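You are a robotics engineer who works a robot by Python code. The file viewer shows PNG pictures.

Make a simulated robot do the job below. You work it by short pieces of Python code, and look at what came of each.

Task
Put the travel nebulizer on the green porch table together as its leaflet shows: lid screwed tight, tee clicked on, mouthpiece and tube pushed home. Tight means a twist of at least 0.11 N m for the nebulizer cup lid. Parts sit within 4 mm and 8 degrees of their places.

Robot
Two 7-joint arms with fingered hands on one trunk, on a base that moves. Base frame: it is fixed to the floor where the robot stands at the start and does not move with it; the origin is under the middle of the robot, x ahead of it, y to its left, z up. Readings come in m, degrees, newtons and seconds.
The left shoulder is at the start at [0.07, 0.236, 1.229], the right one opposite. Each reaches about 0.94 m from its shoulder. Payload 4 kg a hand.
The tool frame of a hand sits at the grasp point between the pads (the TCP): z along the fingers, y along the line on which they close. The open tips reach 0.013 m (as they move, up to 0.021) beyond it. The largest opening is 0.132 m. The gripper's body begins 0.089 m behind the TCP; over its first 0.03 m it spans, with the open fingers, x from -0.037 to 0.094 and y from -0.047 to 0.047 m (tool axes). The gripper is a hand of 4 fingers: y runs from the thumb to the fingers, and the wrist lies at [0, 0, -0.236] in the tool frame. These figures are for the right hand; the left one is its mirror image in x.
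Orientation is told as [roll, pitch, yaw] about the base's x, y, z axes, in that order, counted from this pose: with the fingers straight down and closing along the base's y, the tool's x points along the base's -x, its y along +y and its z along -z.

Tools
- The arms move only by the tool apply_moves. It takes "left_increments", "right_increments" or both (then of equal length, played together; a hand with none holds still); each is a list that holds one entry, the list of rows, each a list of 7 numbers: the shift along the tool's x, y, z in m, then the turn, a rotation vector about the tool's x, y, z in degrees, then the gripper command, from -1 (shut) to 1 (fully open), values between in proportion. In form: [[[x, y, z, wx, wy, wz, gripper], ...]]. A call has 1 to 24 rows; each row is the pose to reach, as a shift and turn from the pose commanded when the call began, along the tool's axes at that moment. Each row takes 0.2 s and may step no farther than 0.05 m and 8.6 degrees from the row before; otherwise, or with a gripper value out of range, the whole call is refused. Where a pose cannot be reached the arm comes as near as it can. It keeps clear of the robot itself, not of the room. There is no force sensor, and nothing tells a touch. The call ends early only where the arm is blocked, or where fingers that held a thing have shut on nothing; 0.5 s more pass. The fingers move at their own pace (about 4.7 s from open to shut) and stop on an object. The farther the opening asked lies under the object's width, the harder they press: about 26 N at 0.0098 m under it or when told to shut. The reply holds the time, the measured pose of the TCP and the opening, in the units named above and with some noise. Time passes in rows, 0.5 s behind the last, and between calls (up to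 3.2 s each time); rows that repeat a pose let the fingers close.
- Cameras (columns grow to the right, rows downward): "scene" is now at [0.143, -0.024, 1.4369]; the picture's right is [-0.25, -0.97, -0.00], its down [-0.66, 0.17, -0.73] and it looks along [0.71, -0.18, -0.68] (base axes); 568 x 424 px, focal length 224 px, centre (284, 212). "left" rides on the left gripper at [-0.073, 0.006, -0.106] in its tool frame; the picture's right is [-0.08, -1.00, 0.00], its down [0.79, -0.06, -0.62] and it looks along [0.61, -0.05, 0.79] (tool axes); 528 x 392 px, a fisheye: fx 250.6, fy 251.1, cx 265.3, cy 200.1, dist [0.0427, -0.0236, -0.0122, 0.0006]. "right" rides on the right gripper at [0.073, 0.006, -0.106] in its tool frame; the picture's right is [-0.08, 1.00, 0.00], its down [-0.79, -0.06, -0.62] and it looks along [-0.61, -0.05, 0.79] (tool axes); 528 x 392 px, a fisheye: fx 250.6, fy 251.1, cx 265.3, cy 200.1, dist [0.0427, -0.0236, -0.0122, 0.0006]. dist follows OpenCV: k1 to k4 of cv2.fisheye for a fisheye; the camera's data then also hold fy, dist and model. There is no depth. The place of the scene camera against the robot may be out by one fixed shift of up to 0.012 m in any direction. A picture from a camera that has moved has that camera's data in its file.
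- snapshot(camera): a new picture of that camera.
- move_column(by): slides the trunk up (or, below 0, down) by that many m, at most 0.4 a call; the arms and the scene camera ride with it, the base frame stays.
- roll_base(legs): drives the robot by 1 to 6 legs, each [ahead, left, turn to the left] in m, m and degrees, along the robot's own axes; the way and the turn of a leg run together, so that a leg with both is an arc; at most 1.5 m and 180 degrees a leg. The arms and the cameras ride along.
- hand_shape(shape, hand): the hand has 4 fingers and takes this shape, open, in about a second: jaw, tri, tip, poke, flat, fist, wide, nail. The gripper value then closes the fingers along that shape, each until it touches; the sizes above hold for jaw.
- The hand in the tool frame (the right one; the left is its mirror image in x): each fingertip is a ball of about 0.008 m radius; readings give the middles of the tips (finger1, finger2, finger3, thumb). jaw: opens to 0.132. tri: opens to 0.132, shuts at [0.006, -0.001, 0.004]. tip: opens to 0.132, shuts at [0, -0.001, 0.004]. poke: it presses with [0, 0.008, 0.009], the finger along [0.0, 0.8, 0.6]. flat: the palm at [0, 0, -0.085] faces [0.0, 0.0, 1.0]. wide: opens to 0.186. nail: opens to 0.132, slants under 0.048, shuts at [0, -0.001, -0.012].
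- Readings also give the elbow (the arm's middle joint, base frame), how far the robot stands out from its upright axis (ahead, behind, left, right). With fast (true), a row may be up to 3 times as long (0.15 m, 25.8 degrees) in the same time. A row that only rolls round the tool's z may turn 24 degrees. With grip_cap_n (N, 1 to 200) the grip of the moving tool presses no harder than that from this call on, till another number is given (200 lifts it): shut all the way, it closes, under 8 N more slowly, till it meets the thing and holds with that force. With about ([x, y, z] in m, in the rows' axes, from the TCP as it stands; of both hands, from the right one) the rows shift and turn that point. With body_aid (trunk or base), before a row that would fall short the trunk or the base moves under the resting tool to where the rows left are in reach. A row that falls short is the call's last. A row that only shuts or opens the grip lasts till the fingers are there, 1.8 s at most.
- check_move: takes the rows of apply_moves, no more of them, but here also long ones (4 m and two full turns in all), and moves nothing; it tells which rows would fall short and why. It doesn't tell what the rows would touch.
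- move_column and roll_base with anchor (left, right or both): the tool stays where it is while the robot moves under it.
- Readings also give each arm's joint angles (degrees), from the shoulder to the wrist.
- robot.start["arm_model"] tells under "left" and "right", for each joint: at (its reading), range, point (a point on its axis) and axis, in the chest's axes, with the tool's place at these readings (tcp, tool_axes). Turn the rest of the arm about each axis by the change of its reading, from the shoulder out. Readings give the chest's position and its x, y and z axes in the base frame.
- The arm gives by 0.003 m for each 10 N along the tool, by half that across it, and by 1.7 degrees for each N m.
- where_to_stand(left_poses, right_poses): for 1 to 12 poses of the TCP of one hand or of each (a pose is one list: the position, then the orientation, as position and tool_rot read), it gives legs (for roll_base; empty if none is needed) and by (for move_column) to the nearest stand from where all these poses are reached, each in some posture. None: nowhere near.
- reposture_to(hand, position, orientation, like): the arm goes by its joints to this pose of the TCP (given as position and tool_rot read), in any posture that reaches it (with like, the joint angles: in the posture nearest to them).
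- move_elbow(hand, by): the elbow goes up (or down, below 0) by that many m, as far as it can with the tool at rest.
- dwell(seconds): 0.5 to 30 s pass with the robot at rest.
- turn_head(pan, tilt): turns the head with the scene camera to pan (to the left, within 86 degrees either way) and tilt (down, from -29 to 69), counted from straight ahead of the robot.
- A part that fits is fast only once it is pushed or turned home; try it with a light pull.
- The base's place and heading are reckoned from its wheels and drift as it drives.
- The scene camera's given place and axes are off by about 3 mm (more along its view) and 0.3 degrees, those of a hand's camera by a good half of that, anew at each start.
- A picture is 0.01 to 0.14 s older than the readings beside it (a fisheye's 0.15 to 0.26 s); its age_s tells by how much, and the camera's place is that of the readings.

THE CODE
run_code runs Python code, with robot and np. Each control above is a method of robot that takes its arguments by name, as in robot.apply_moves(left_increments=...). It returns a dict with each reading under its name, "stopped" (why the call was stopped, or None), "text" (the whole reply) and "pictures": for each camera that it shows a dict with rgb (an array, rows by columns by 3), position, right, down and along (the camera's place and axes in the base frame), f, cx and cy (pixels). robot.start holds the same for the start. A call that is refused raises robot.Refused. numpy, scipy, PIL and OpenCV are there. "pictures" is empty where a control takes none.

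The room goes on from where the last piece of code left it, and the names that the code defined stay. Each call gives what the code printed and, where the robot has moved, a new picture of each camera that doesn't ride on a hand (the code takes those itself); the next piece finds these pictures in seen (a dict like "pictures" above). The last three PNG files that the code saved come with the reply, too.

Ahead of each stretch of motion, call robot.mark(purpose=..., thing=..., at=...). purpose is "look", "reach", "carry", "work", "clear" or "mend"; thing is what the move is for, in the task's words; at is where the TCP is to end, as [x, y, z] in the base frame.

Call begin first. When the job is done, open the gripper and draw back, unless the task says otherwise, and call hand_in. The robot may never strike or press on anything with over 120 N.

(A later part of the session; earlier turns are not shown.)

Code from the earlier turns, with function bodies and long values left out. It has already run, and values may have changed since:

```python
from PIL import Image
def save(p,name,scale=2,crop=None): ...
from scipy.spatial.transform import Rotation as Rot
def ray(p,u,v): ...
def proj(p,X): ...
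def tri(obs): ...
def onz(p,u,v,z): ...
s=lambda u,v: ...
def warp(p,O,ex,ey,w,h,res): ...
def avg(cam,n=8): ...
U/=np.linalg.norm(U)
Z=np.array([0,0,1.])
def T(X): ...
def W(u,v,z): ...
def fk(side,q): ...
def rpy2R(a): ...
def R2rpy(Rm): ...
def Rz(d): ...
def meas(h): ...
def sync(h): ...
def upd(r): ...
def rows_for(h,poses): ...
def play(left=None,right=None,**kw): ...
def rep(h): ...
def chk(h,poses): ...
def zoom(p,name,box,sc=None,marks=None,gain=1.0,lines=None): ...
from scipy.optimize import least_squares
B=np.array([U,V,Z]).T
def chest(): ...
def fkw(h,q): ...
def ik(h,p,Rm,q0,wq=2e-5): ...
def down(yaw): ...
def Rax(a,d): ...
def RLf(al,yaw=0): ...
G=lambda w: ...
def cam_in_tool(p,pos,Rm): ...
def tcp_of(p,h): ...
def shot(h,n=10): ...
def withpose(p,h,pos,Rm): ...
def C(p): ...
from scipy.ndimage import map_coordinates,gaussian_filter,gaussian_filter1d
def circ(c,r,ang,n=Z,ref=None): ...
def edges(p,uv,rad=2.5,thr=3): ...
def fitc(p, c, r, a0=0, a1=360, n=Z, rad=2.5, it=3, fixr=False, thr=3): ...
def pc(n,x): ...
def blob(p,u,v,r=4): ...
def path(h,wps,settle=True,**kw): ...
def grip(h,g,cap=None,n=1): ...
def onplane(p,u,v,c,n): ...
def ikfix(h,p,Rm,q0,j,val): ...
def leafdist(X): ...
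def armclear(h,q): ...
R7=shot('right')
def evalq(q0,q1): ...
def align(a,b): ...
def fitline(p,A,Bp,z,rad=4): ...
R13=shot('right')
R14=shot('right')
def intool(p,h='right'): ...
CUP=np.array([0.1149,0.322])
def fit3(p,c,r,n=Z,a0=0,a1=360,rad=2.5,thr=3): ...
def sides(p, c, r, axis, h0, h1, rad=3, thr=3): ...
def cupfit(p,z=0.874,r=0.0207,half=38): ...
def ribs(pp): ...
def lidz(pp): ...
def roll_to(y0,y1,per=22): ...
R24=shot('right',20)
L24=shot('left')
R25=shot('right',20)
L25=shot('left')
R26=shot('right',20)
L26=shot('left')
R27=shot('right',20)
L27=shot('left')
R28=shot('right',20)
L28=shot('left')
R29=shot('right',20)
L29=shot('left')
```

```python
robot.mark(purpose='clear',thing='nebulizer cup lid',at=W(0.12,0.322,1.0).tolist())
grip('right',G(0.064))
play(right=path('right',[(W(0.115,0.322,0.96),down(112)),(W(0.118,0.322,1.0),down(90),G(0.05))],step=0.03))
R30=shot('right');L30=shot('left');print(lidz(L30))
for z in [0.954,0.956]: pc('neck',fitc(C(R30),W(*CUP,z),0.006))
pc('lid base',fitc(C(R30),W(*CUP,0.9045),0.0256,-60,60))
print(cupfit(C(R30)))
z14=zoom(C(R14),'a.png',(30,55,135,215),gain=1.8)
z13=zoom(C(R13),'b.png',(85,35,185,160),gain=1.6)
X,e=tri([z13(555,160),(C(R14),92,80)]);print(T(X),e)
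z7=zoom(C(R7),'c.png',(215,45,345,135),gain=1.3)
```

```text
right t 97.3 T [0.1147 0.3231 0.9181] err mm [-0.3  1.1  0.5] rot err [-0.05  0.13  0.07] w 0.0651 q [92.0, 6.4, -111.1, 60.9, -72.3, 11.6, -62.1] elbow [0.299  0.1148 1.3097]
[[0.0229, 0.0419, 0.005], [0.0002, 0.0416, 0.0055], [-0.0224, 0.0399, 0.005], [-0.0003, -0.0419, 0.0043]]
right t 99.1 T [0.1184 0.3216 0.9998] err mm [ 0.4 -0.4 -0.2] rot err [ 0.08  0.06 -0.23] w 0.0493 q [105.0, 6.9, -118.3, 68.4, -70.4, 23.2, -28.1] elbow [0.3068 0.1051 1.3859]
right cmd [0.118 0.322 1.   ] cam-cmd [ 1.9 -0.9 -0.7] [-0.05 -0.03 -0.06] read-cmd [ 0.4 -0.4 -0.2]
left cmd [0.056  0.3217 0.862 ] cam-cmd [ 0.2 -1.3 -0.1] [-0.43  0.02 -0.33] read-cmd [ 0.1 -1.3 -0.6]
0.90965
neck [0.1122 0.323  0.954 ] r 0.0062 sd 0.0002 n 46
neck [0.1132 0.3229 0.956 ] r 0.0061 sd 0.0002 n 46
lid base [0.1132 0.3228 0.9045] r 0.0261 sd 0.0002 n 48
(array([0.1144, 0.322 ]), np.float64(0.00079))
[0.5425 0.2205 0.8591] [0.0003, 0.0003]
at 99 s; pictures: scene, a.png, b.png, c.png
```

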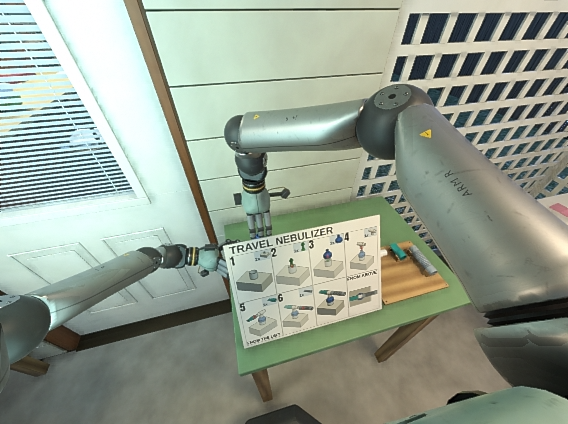

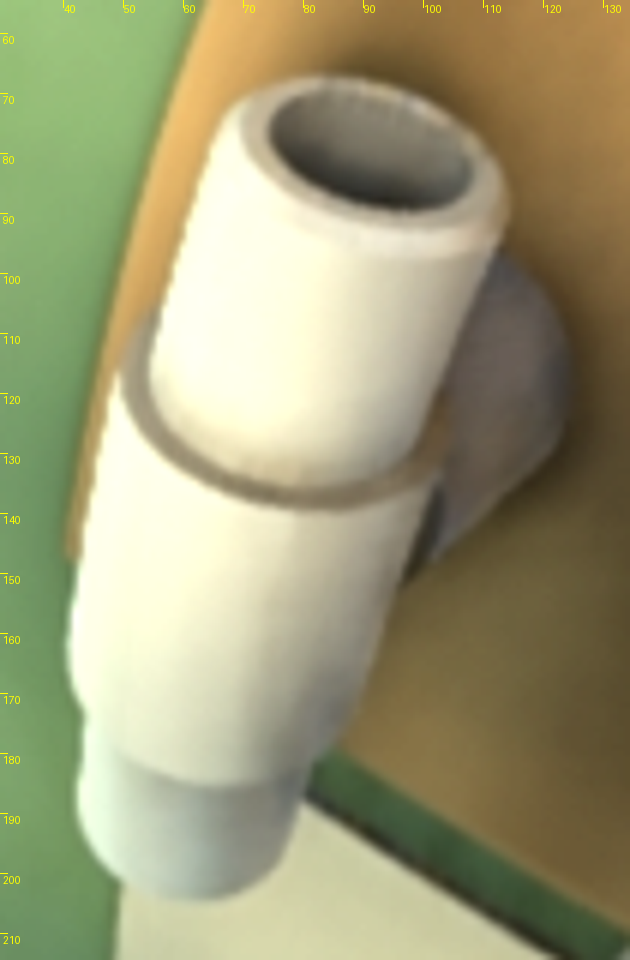

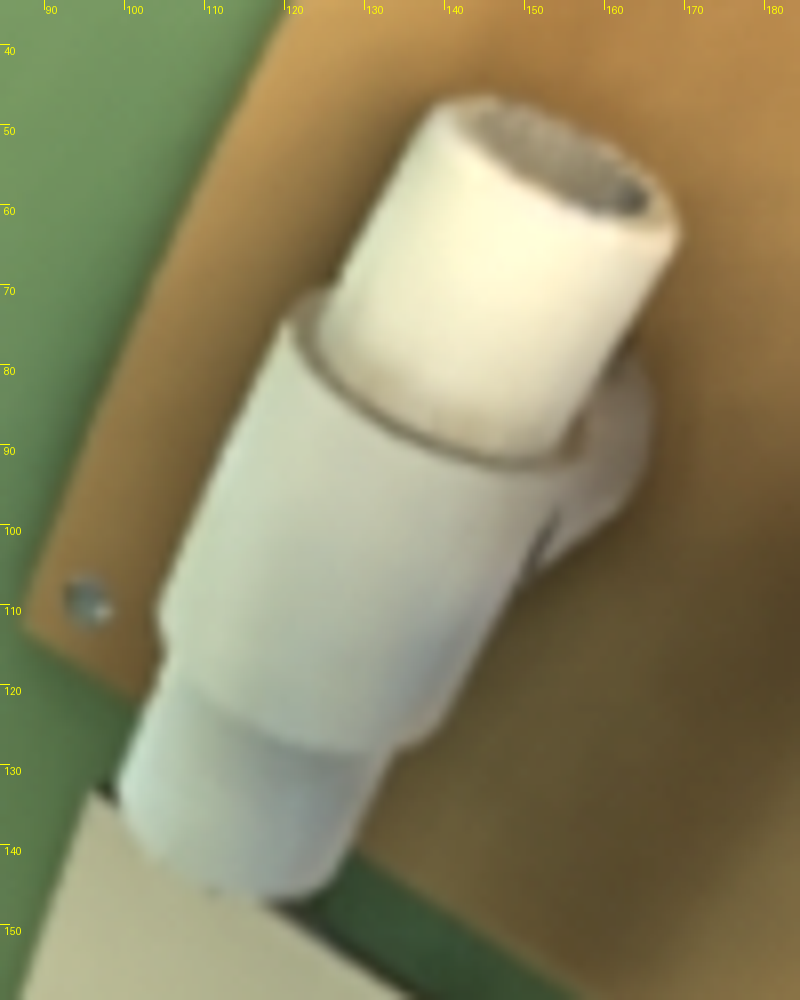

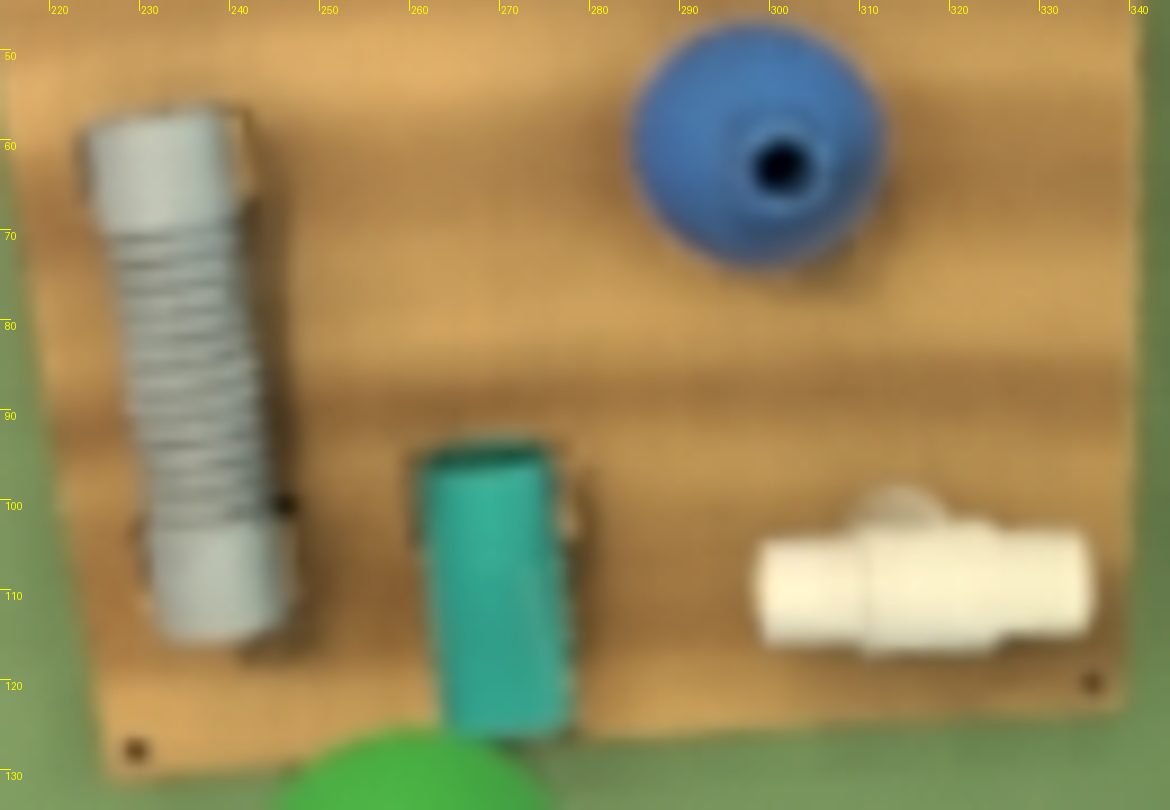

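```python
TEE=np.array([0.5075,0.2205])
robot.mark(purpose='reach',thing='tee',at=W(*TEE,0.864).tolist())
pr=path('right',[(W(0.46,0.335,0.98),down(90),G(0.046)),(W(0.545,0.28,0.95),None),(W(0.535,0.2205,0.915),None),(W(0.525,0.2205,0.895),None)],step=0.043)
chk('right',pr);play(right=pr)
R31=shot('right');p=C(R31);z31=zoom(p,'a.png',(190,105,340,255),gain=1.5);save(R31,'b.png')
sides(p,W(*TEE,0.859),0.011,U,0.018,0.031);sides(p,W(*TEE,0.859),0.011,U,-0.031,-0.02);sides(p,W(*TEE,0.859),0.013,U,-0.012,0.0)
pc('end',fitc(p,W(0.5425,0.2205,0.859),0.008,n=U))
pc('stem',fitc(p,W(*TEE,0.827),0.0125,-60,60))
```

```text
every row is in reach
right fingertips at the last pose, as now bent (base frame): [[0.868, -0.426, 0.89], [0.854, -0.408, 0.89], [0.839, -0.39, 0.89], [0.906, -0.366, 0.891]]
right t 102.9 T [0.5245 0.2206 0.895 ] err mm [-0.5  0.1  0. ] rot err [ 0.16  0.13 -0.03] w 0.0462 q [100.3, 59.9, -124.8, 84.5, -64.5, 7.5, -65.3] elbow [ 0.5823 -0.0361  1.3287]
right cmd [0.525  0.2205 0.895 ] cam-cmd [ 1.2  0.5 -0.3] [-0.02  0.16 -0.04] read-cmd [-0.5  0.1  0. ]
  sides: centre [0.532  0.2193 0.859 ] lat dir [-0.    1.    0.04] off mm -1.16 r 0.0115 slopes [ 1.2 -0. ] sd [0.0001 0.0001] [15. 15.]
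  sides: centre [0.482  0.2192 0.859 ] lat dir [-0.    1.    0.04] off mm -1.33 r 0.0113 slopes [-4.9  3.1] sd [0.0001 0.0003] [ 3. 15.]
  sides: centre [0.5015 0.2194 0.859 ] lat dir [-0.    1.    0.04] off mm -1.12 r 0.0138 slopes [1.4 0.7] sd [0.     0.0001] [ 6. 15.]
end [0.5425 0.2207 0.8597] r 0.0091 sd 0.0006 n 45
stem [0.5102 0.2203 0.827 ] r 0.0124 sd 0.0004 n 20
at 103 s; pictures: scene, a.png, b.png
```

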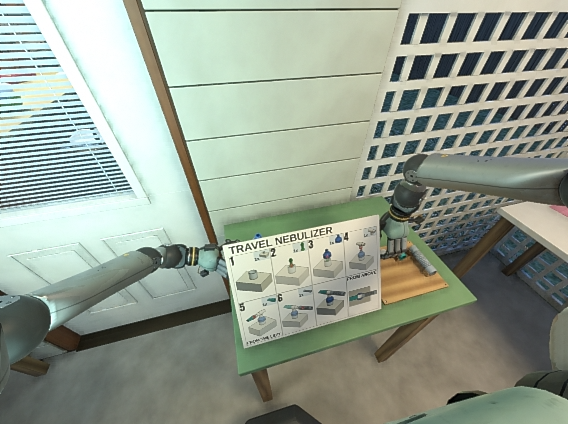

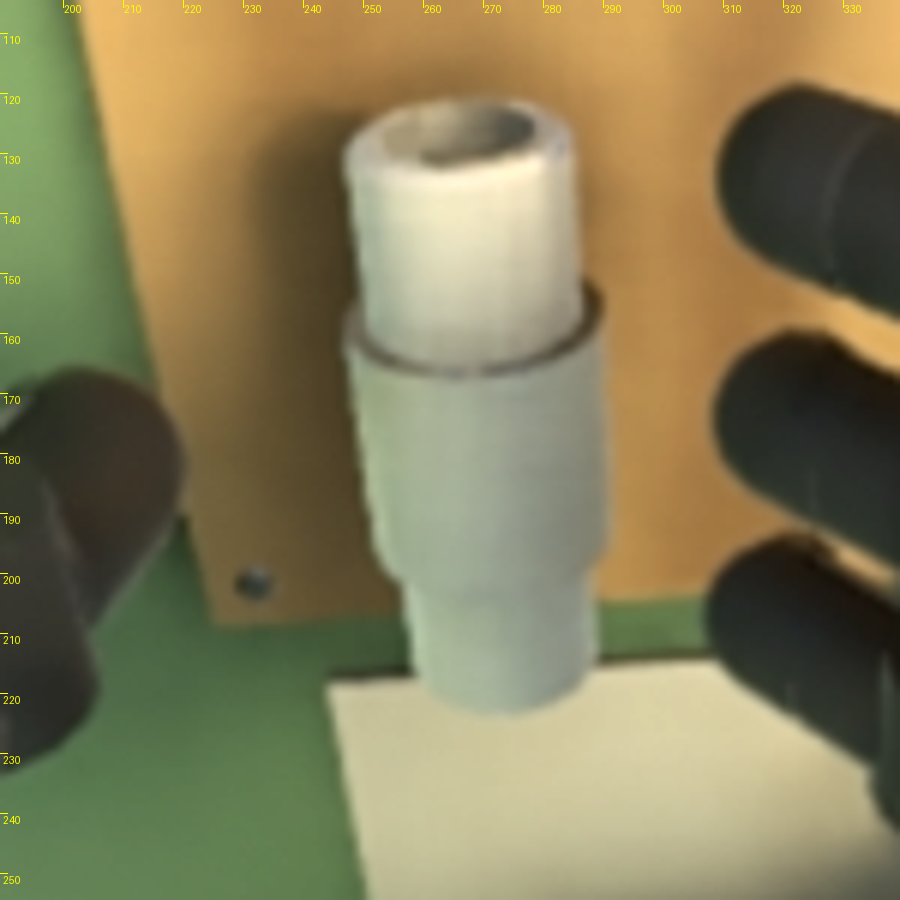

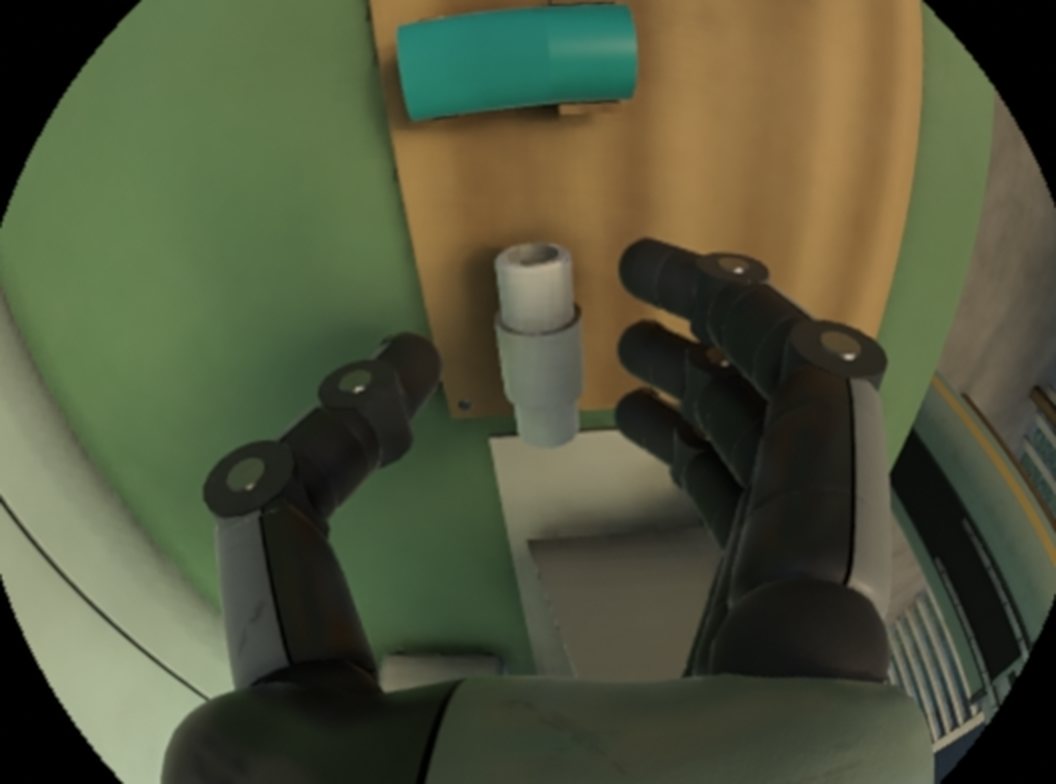

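```python
def inside(X,cyls,tol=3e-4):
    m=np.zeros(X.shape[:-1],bool)
    for c,a,r,h0,h1 in cyls:
        d=X-c;h=d@a;m|=(h>h0+tol/3)&(h<h1-tol/3)&(np.linalg.norm(d-h[...,None]*a,axis=-1)<r-tol)
    return m
def curves(cyls,cam):
    out=[]
    for c,a,r,h0,h1 in cyls:
        w=cam-c;w=w-(w@a)*a;dist=np.linalg.norm(w);w=w/dist;l=np.cross(a,w);s_=min(r/dist,.99)
        for sg in (-1,1): out.append(c+r*(s_*w+sg*np.sqrt(1-s_*s_)*l)+np.linspace(h0+.002,h1-.002,10)[:,None]*a)
        t=np.linspace(0,2*np.pi,36,endpoint=False)
        for h in (h0,h1): out.append(c+h*a+r*(np.cos(t)[:,None]*w+np.sin(t)[:,None]*l))
    return out
def feat(model,x,p,keep):
    cy=model(x);cs=[c for i,c in enumerate(curves(cy,p['position'])) if keep is None or i in keep];X=np.vstack(cs);uv=[proj(p,c) for c in cs]
    tn=np.vstack([np.gradient(q,axis=0) for q in uv]);nr=np.c_[tn[:,1],-tn[:,0]];nr/=np.linalg.norm(nr,axis=1)[:,None]+1e-12
    return X,np.vstack(uv),nr,cy
def mfit(model,x0,sig,views,keep=None,rads=(4,2.5,1.5),csig=0.0007,thr=4,masks=None):
    x0=np.array(x0,float);sig=np.array(sig,float);n=len(x0);y=np.zeros(n+3*len(views))
    def pv(y,k): q=dict(views[k]);q['position']=views[k]['position']+y[n+3*k:n+3*k+3]*csig;return q
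    for rad in rads:
        obs=[]
        for k in range(len(views)):
            p=pv(y,k);X,uv,nr,cy=feat(model,x0+y[:n]*sig,p,keep);d=p['position']-X;d/=np.linalg.norm(d,axis=1)[:,None]
            vis=~inside(X[:,None]+d[:,None]*np.arange(.001,.08,.001)[None,:,None],cy).any(1)
            vis&=(uv[:,0]>5)&(uv[:,0]<522)&(uv[:,1]>4)&(uv[:,1]<340)
            if masks and masks[k]: vis&=masks[k](uv[:,0],uv[:,1])
            ss=np.arange(-rad-2,rad+2.01,.1);xy=uv[:,None]+ss[None,:,None]*nr[:,None];img=p['rgb'].astype(float)
            pr=np.stack([map_coordinates(img[...,c],[xy[...,1],xy[...,0]],order=1) for c in range(3)],-1)
            g=np.linalg.norm(gaussian_filter1d(pr,6,axis=1,order=1),axis=2)[:,20:-20]*10;i=g.argmax(1);vis&=(i>0)&(i<g.shape[1]-1)&(g.max(1)>thr)
            obs.append((vis,(uv+ss[20+i][:,None]*nr)[vis],nr[vis]))
        def f(y):
            return np.concatenate([((feat(model,x0+y[:n]*sig,pv(y,k),keep)[1][o[0]]-o[1])*o[2]).sum(1)/0.6 for k,o in enumerate(obs)]+[y])
        s_=least_squares(f,y,loss='soft_l1',f_scale=1.0,diff_step=None);y=s_.x
    x=x0+y[:n]*sig;print('n',[int(o[0].sum()) for o in obs],'med px %.2f'%(np.median(np.abs(s_.fun[:-len(y)]))*.6),'cam shifts mm',(y[n:].reshape(-1,3)@B*csig*1e3).round(1).tolist())
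    return x,[(pv(y,k),feat(model,x,pv(y,k),keep)[0][o[0]]) for k,o in enumerate(obs)]
def teem(x):
    c=W(*x[:3]);Rm=Rot.from_rotvec(B@np.radians(x[3:6])).as_matrix();a=Rm@U;z=Rm@Z;r1,r2,l1,l2,r3,h=x[6:]
    return [(c,a,r1,-l1,l1),(c,a,r2,l1,l2),(c,a,r2,-l2,-l1),(c,z,r3,-h,0)]
TK=[0,1,2,3,4,5,7,8,9,10,12,13,14]
xt,vs=mfit(teem,[0.5085,0.22,0.859,0,0,0,0.0135,0.011,0.014,0.034,0.013,0.032],[.003]*3+[.1,.1,2]+[.002]*6,[C(R13),C(R14),C(R31),C(R7)],TK)
print(xt)
zoom(vs[1][0],'a.png',(30,55,135,215),gain=1.6,marks=vs[1][1]);zoom(vs[2][0],'b.png',(220,110,320,235),gain=1.4,marks=vs[2][1])
```

```text
n [153, 153, 129, 163] med px 0.21 cam shifts mm [[-0.3, -0.3, 1.1], [-0.4, -0.3, -0.3], [-0.0, 0.5, -0.2], [1.0, 0.0, -0.1]]
[ 0.5079  0.2197  0.8596 -0.0134 -0.2008  0.3809  0.0139  0.0113  0.0143
  0.0337  0.013   0.0342]
at 103 s; pictures: a.png, b.png
```

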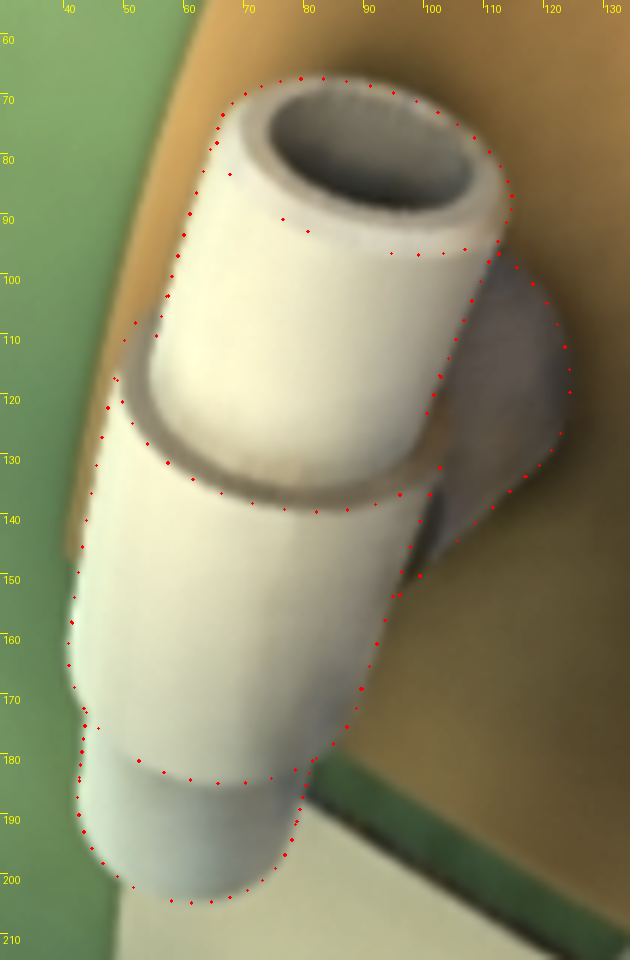

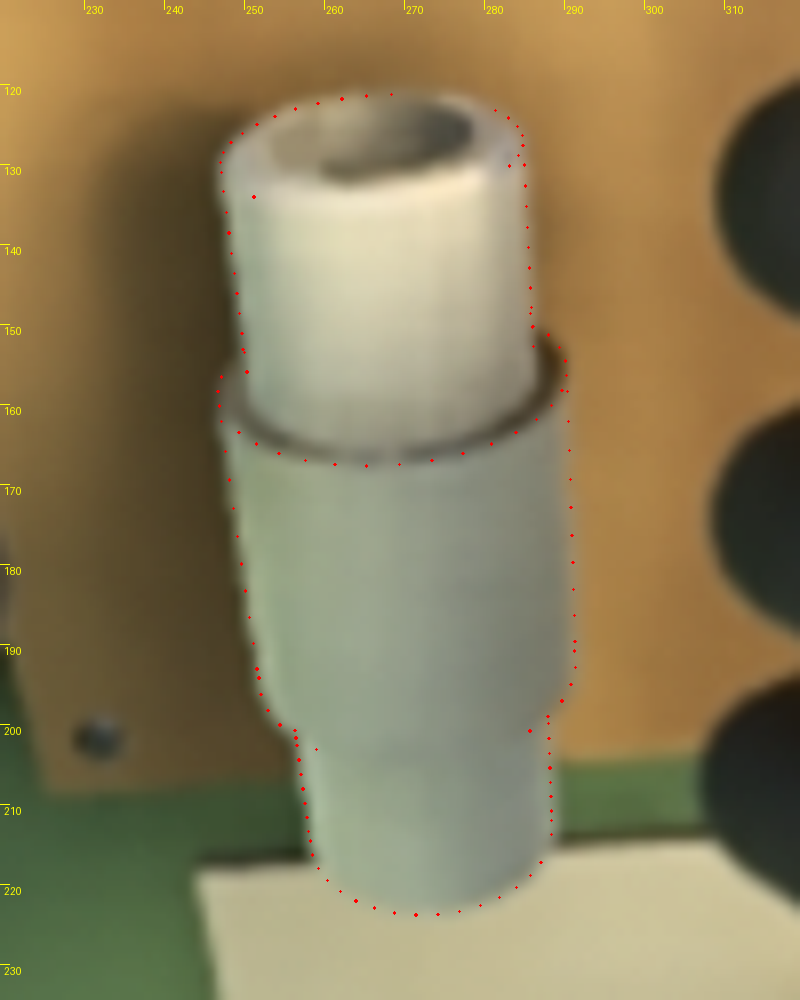

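```python
play(right=path('right',[(W(0.5079,0.2177,0.8638),down(90.3),G(0.038))],step=0.011))
grip('right',-1,24)
R32=shot('right')
TD=list(xt[6:])
fm=lambda u,v:(v<121)|((u<275)&(u>245))|((v<160)&(u<275))|(v>228)|((v>205)&(u<275))
x,vs=mfit(teem,[0.5079,0.2192,0.8598,0,0,0]+TD,[.002]*3+[2,2,2]+[1e-5]*6,[C(R32)],TK,csig=1e-5,masks=[fm]);print(x)
zoom(vs[0][0],'a.png',(180,110,360,280),gain=1.6,marks=vs[0][1])
```

```text
right t 104.5 T [0.5074 0.2173 0.8634] err mm [-0.5 -0.4 -0.4] rot err [ 0.16  0.13 -0.33] w 0.0387 q [96.0, 58.4, -124.3, 85.0, -60.9, 5.5, -62.9] elbow [ 0.5736 -0.0285  1.3127]
right t 106.4 T [0.5075 0.2171 0.8633] err mm [-0.4 -0.6 -0.5] rot err [ 0.09  0.2  -0.33] w 0.0218 q [96.0, 58.4, -124.3, 85.0, -60.9, 5.5, -62.9] elbow [ 0.5736 -0.0285  1.3127]
[[0.0243, 0.0147, 0.0051], [-0.0006, 0.0163, 0.0048], [-0.0227, 0.0142, 0.0052], [-0.0006, -0.0212, 0.0032]]
right cmd [0.5079 0.2177 0.8638] cam-cmd [ 1.7 -1.6 -0.3] [-0.04  0.16 -0.34] read-cmd [-0.4 -0.6 -0.5]
n [84] med px 0.17 cam shifts mm [[-0.0, -0.0, -0.0]]
[ 0.5094  0.2207  0.8609 -0.0001 -0.1621 -1.1557  0.0139  0.0113  0.0143
  0.0337  0.013   0.0342]
at 106 s; pictures: scene, a.png
```

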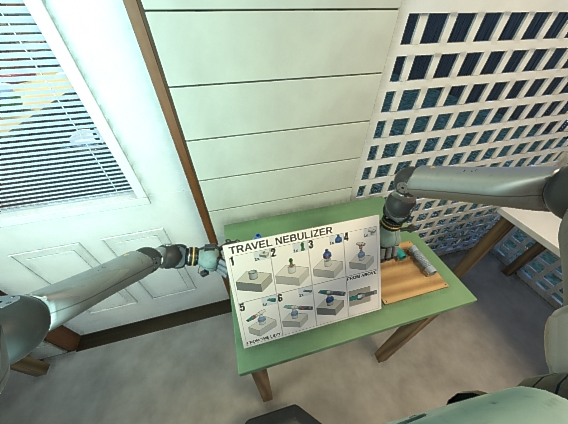

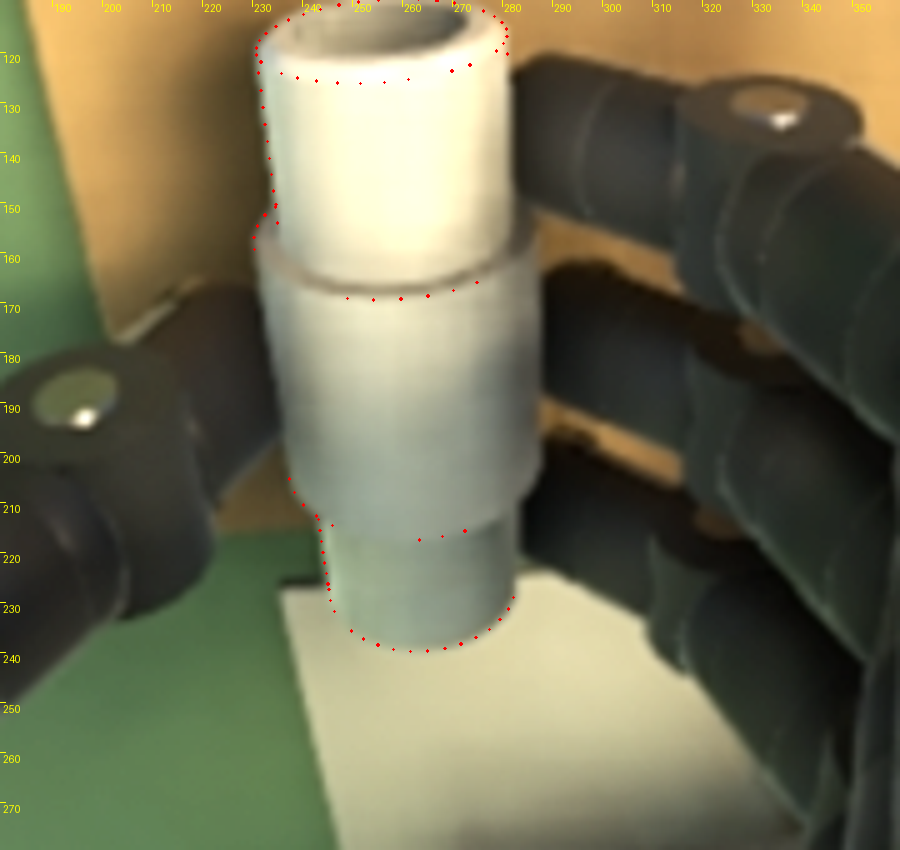

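```python
robot.mark(purpose='carry',thing='tee',at=W(0.113,0.320,0.975).tolist())
pr=path('right',[(W(0.512,0.221,0.885),None),(W(0.53,0.28,0.94),None),(W(0.46,0.335,1.0),None),(W(0.15,0.322,1.025),down(92)),(W(0.1125,0.3197,1.018),None),(W(0.1125,0.3197,1.004),None)],step=0.04)
chk('right',pr);play(right=pr)
R33=shot('right');L33=shot('left')
x,vs=mfit(teem,[0.114,0.3227,1.001,0,0,.5]+TD,[.002]*3+[2,2,2]+[1e-5]*6,[C(R33)],TK,csig=1e-5,masks=[fm]);print(x)
zoom(vs[0][0],'a.png',(190,70,340,250),gain=1.3,marks=vs[0][1]);zl=zoom(C(L33),'b.png',(190,215,330,355),gain=1.1);save(R33,'c.png')
```

```text
every row is in reach
right fingertips at the last pose, as now bent (base frame): [[0.701, -0.031, 0.999], [0.685, -0.015, 0.999], [0.672, 0.004, 0.999], [0.713, 0.01, 1.001]]
right t 110.9 T [0.1127 0.3194 1.0042] err mm [ 0.2 -0.3  0.2] rot err [ 0.08  0.07 -0.13] w 0.0217 q [103.9, 7.3, -115.1, 68.3, -72.8, 21.2, -30.7] elbow [0.3074 0.1075 1.3795]
right cmd [0.1125 0.3197 1.004 ] cam-cmd [ 1.3 -0.7 -0.6] [-0.    0.27 -0.12] read-cmd [ 0.2 -0.3  0.2]
left cmd [0.056  0.3217 0.862 ] cam-cmd [ 0.3 -1.1 -0.1] [-0.38  0.01 -0.17] read-cmd [ 0.3 -1.  -0.6]
n [76] med px 0.34 cam shifts mm [[-0.0, 0.0, -0.0]]
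[ 0.1144  0.3226  1.0021 -0.0009  0.1769  0.736   0.0139  0.0113  0.0143
  0.0337  0.013   0.0342]
at 111 s; pictures: scene, a.png, b.png, c.png
```

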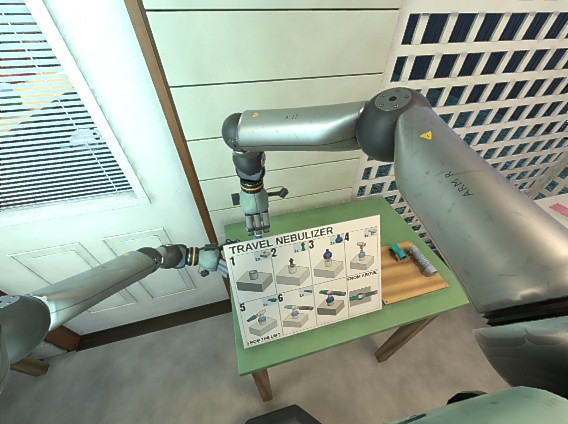

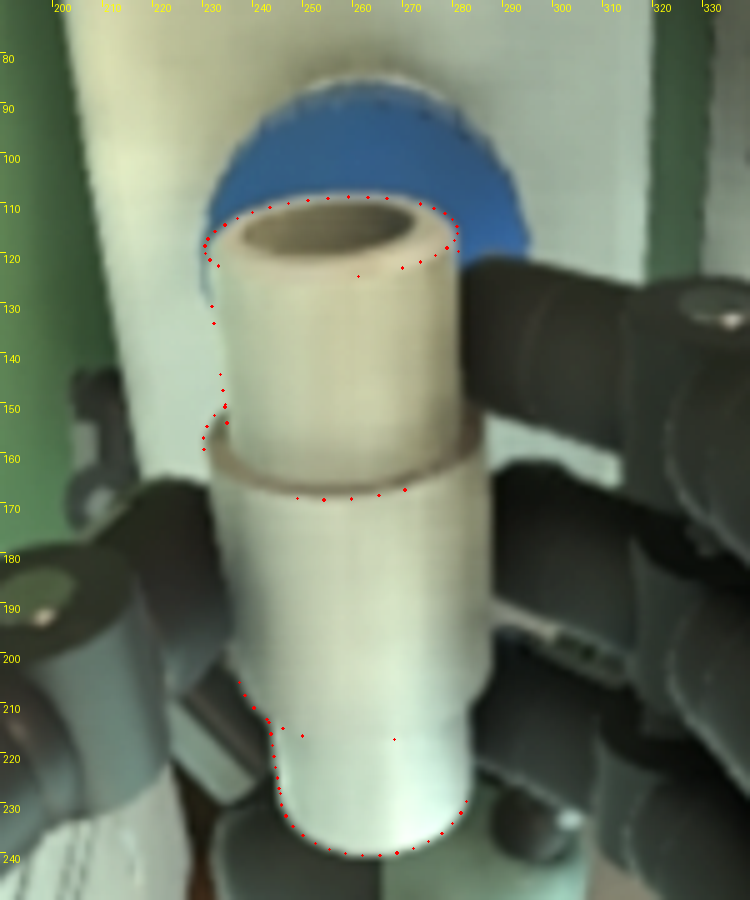

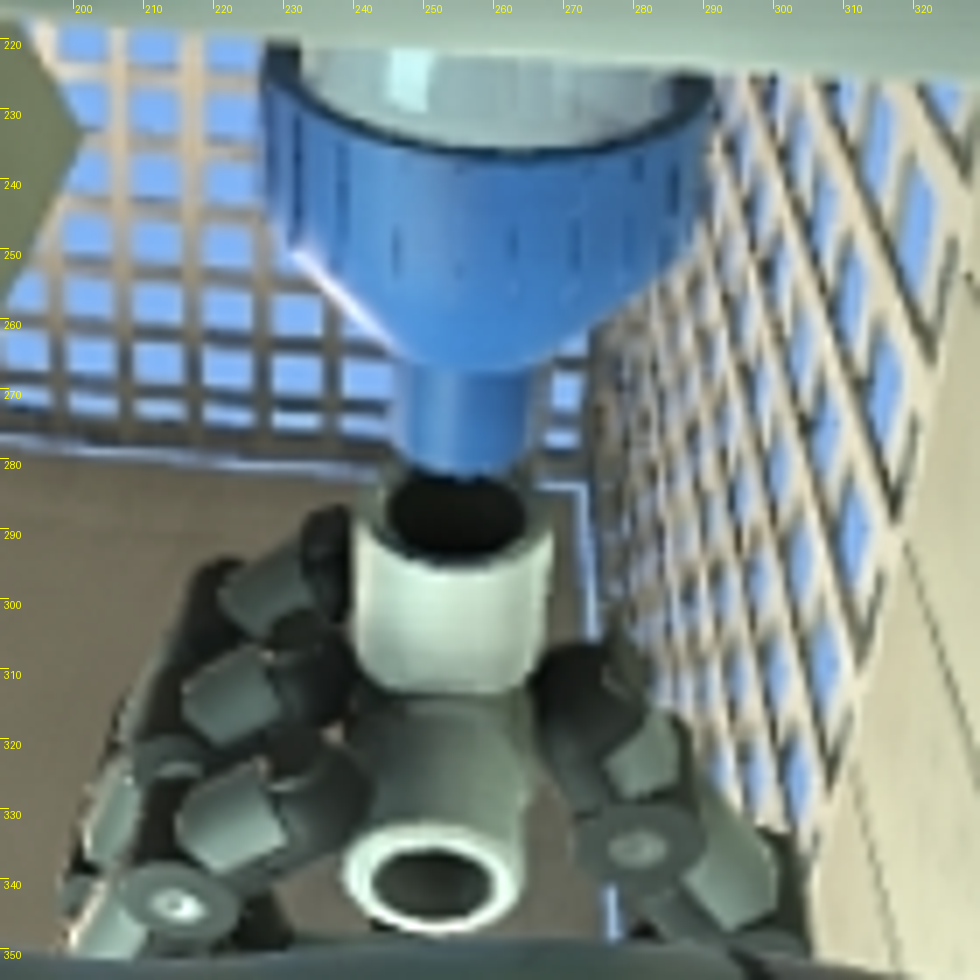

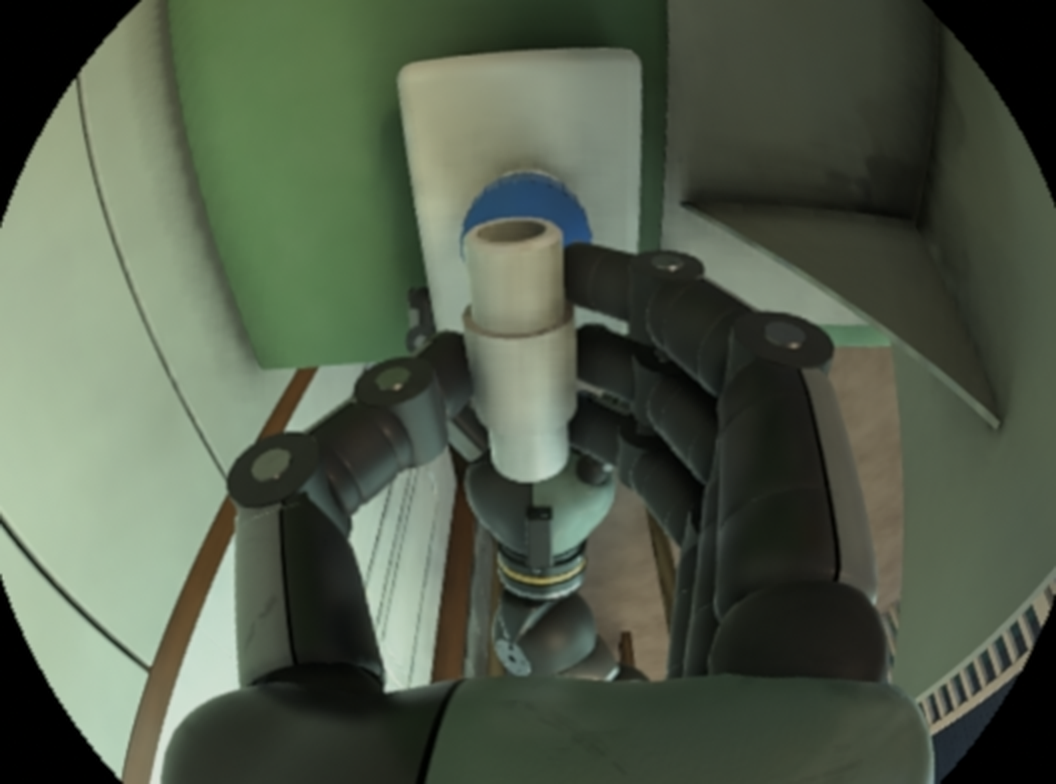

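```python
p=C(R33)
pc('lid base',fitc(p,W(*CUP,0.9045),0.0259,-55,55,fixr=True))
print('back',fitline(p,(0.1,0.378),(0.18,0.378),0.868),'\nfront',fitline(p,(0.12,0.268),(0.18,0.268),0.868))
fm2=lambda u,v:(v<118)|((u<278)&(v>150))|(v>224)
x,vs=mfit(teem,[0.114,0.3227,1.001,0,0,.5]+TD,[.002,.002,.0005]+[2,2,2]+[1e-5]*6,[C(R33)],TK,csig=1e-5,masks=[fm2],rads=(1.5,1.2));print(x)
p=C(L33)
for q in [(457,515),(466,440),(432,882)]: print(T(onplane(*zl(*q),W(0.116 if q[1]<800 else 0.081,0,0),U)))
pc('socket',fitc(p,onplane(*zl(457,515),W(0.116,0,0),U),0.0095,40,320))
pc('spigot',fitc(p,onplane(*zl(432,882),W(0.081,0,0),U),0.008,n=U))
sides(p,W(0.116,0.3225,0.951),0.0094,Z,0,0.008)
pc('lid',fitc(p,W(0.116,0.3225,0.9097),0.0212,110,250))
```

```text
lid base [0.1149 0.3224 0.9045] r 0.0259 sd 0.0003 n 48
back mid 0.1400 val 0.3777 slope deg 0.87 sd 0.0001 n 25 
front mid 0.1500 val 0.2674 slope deg 0.75 sd 0.0001 n 25
n [76] med px 0.19 cam shifts mm [[-0.0, 0.0, -0.0]]
[ 0.1141  0.3226  1.0017 -0.0029  0.7034  0.8128  0.0139  0.0113  0.0143
  0.0337  0.013   0.0342]
[0.116  0.3216 0.9742]
[0.116  0.3221 0.9619]
[0.081  0.3204 1.0068]
socket [0.1148 0.3209 0.9742] r 0.0099 sd 0.0006 n 42
spigot [0.081  0.3205 1.0075] r 0.0074 sd 0.0002 n 48
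  sides: centre [0.116  0.3218 0.955 ] lat dir [-0.04  1.    0.  ] off mm -0.71 r 0.0095 slopes [ -3.8 -28. ] sd [0.0009 0.0009] [15. 15.]
lid [0.1173 0.3219 0.9097] r 0.0225 sd 0.0002 n 48
at 111 s; pictures: none, as the robot has not moved
```

```python
def teez(pp,z0):
    p=C(pp);return pc('spigot',fitc(p,W(0.081,0.3212,z0),0.0074,n=U,rad=3))
play(right=path('right',[(W(0.113,0.3201,0.996),None),(W(0.113,0.3201,0.981),None)],step=0.005))
R34=shot('right');L34=shot('left');print(R34['tips'])
teez(L34,0.9845)
zl=zoom(C(L34),'b.png',(190,215,330,355),gain=1.1);zoom(R34,'a.png',(190,70,340,250),gain=1.3)
```

```text
right t 112.4 T [0.1134 0.3195 0.982 ] err mm [ 0.4 -0.6  1. ] rot err [ 0.15  0.13 -0.13] w 0.0217 q [101.8, 7.1, -115.8, 67.6, -71.3, 19.8, -30.8] elbow [0.3047 0.1114 1.3645]
right cmd [0.113  0.3201 0.981 ] cam-cmd [ 1.5 -0.9  0.1] [ 0.02  0.34 -0.05] read-cmd [ 0.4 -0.6  1. ]
left cmd [0.056  0.3217 0.862 ] cam-cmd [ 0.3 -1.1 -0.1] [-0.38  0.01 -0.17] read-cmd [-0.  -1.3 -0.7]
[[ 0.0243  0.0147  0.0051]
 [-0.0006  0.0163  0.0048]
 [-0.0227  0.0142  0.0052]
 [-0.0006 -0.0212  0.0032]]
spigot [0.081  0.3207 0.9845] r 0.0074 sd 0.0001 n 48
at 112 s; pictures: scene, b.png, a.png
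```

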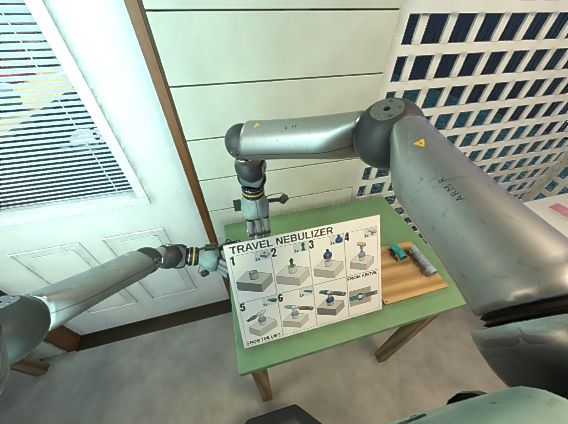

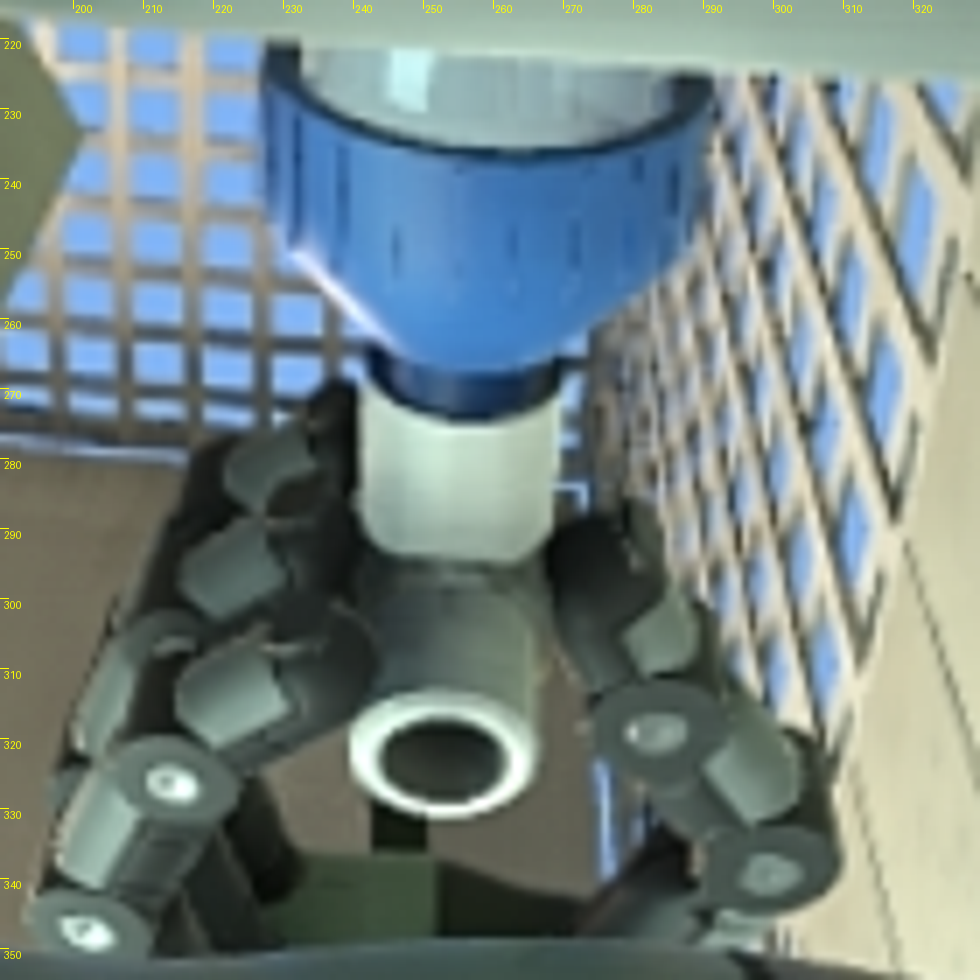

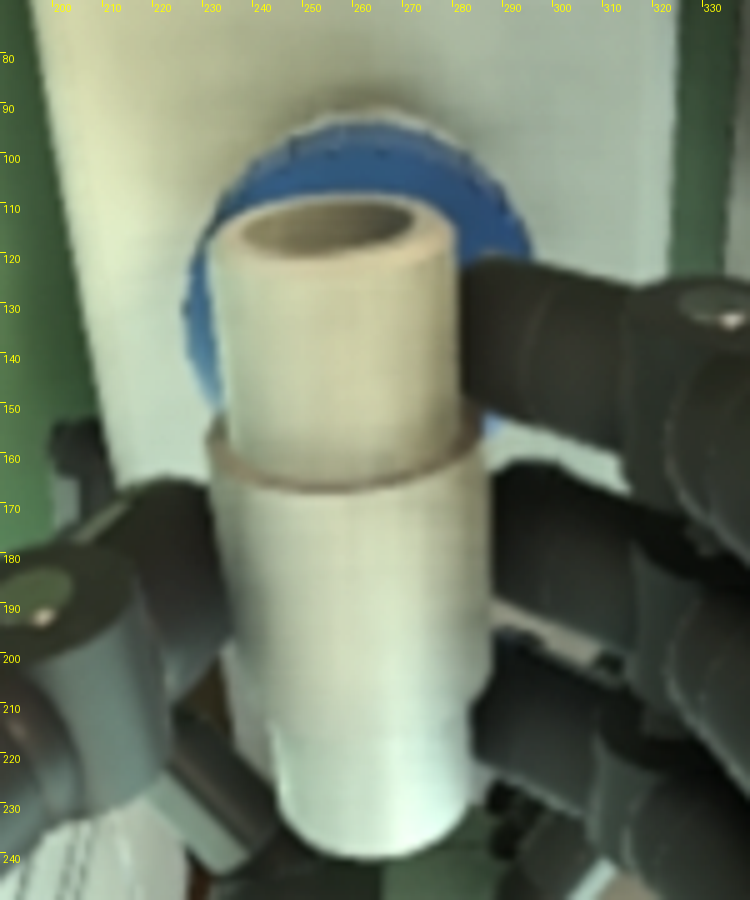

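```python
robot.mark(purpose='work',thing='tee',at=W(0.113,0.3201,0.967).tolist())
play(right=path('right',[(W(0.113,0.3201,0.9665),None)],step=0.003))
R35=shot('right');L35=shot('left');print(R35['tips'])
teez(L35,0.9775)
zl=zoom(C(L35),'b.png',(190,215,330,355),gain=1.1);zoom(R35,'a.png',(190,70,340,250),gain=1.3)
```

```text
right t 113.9 T [0.1129 0.3214 0.9731] err mm [-0.1  1.3  6.6] rot err [ 0.41 -0.17 -0.23] w 0.0222 q [100.8, 6.9, -116.0, 67.0, -70.5, 19.1, -30.8] elbow [0.303  0.1099 1.3628]
right cmd [0.113  0.3201 0.9665] cam-cmd [-0.5  0.   6. ] [ 0.35  0.29 -0.06] read-cmd [-0.1  1.3  6.6]
left cmd [0.056  0.3217 0.862 ] cam-cmd [ 0.3 -1.2 -0. ] [-0.37  0.02 -0.17] read-cmd [-0.  -1.4 -0.7]
[[ 0.0226  0.0147  0.0042]
 [-0.0006  0.0163  0.0048]
 [-0.0226  0.0132  0.0051]
 [-0.0002 -0.0195  0.0019]]
spigot [0.081 0.321 0.978] r 0.0075 sd 0.0001 n 48
at 114 s; pictures: scene, b.png, a.png
```

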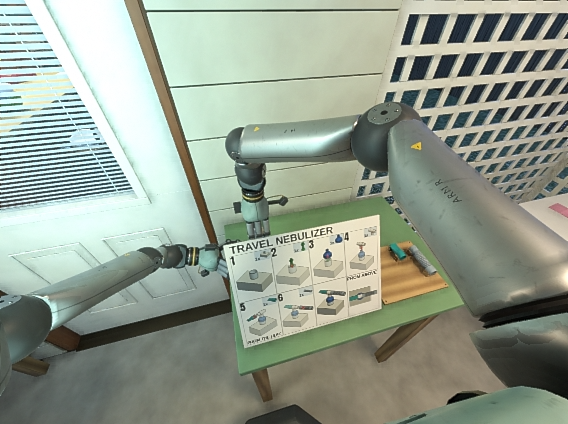

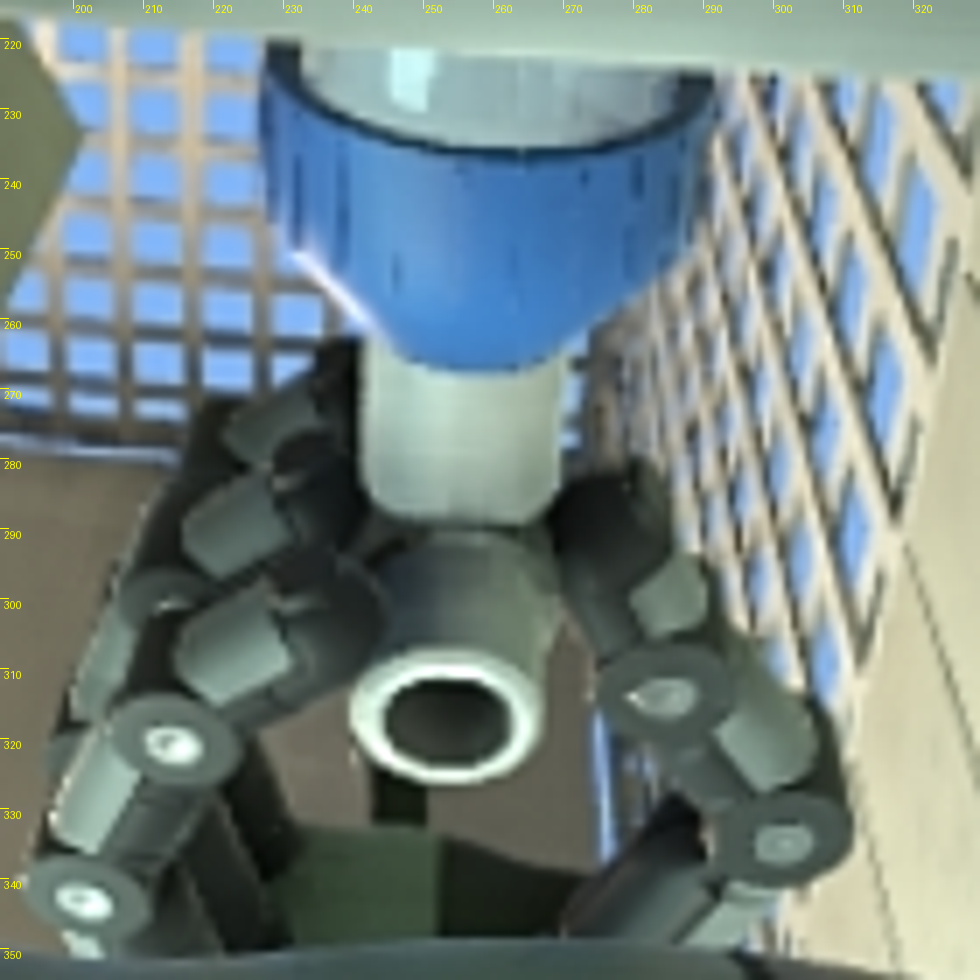

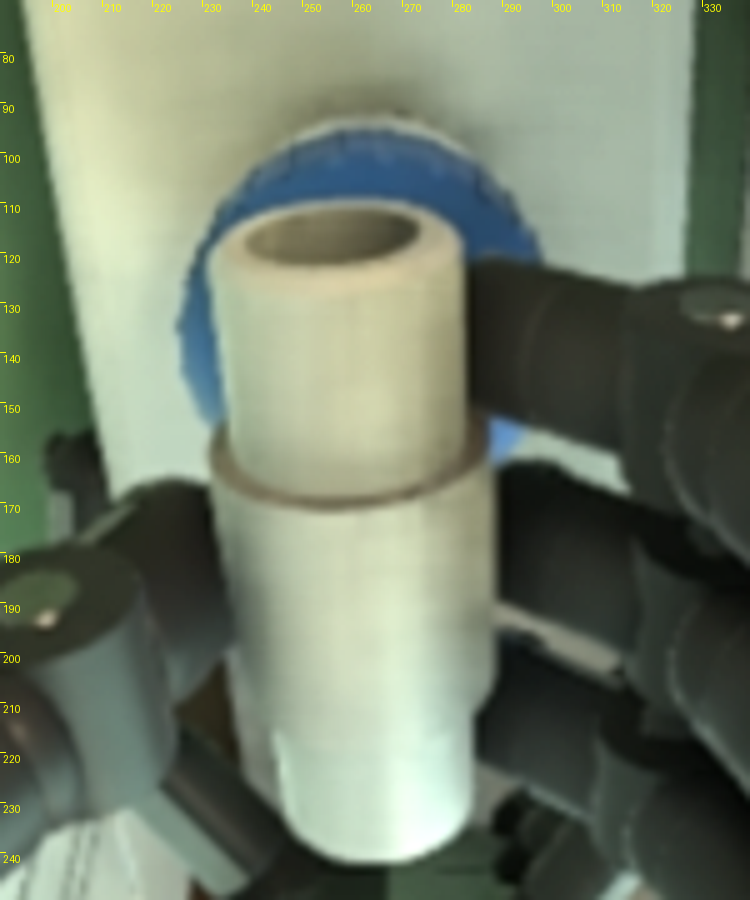

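```python
play(right=path('right',[(W(0.113,0.3201,0.9765),None)],step=0.004))
R36=shot('right');L36=shot('left');print(R36['tips'])
teez(L36,0.9775)
ims=[]
for pp in (L34,L35,L36):
    zoom(pp,'t.png',(230,250,280,335),sc=8,gain=1.1);ims.append(np.array(Image.open('t.png')))
Image.fromarray(np.hstack(ims)).save('t.png');zoom(R36,'a.png',(190,70,340,250),gain=1.3)
```

```text
right t 115.0 T [0.1124 0.3208 0.9743] err mm [-0.6  0.7 -2.2] rot err [0.23 0.2  0.07] w 0.0221 q [101.0, 7.0, -115.9, 67.3, -70.9, 19.3, -30.8] elbow [0.3057 0.1064 1.3641]
right cmd [0.113  0.3201 0.9765] cam-cmd [ 0.4 -0.3 -4. ] [ 0.01  0.22 -0.02] read-cmd [-0.6  0.7 -2.2]
left cmd [0.056  0.3217 0.862 ] cam-cmd [ 0.3 -1.1 -0.1] [-0.38 -0.03 -0.17] read-cmd [-0.1 -1.4 -0.7]
[[ 0.0226  0.0147  0.0042]
 [ 0.0002  0.0159  0.0048]
 [-0.0226  0.0132  0.0051]
 [ 0.0001 -0.0209  0.0023]]
spigot [0.081  0.3208 0.978 ] r 0.0075 sd 0.0001 n 48
at 115 s; pictures: scene, t.png, a.png
```

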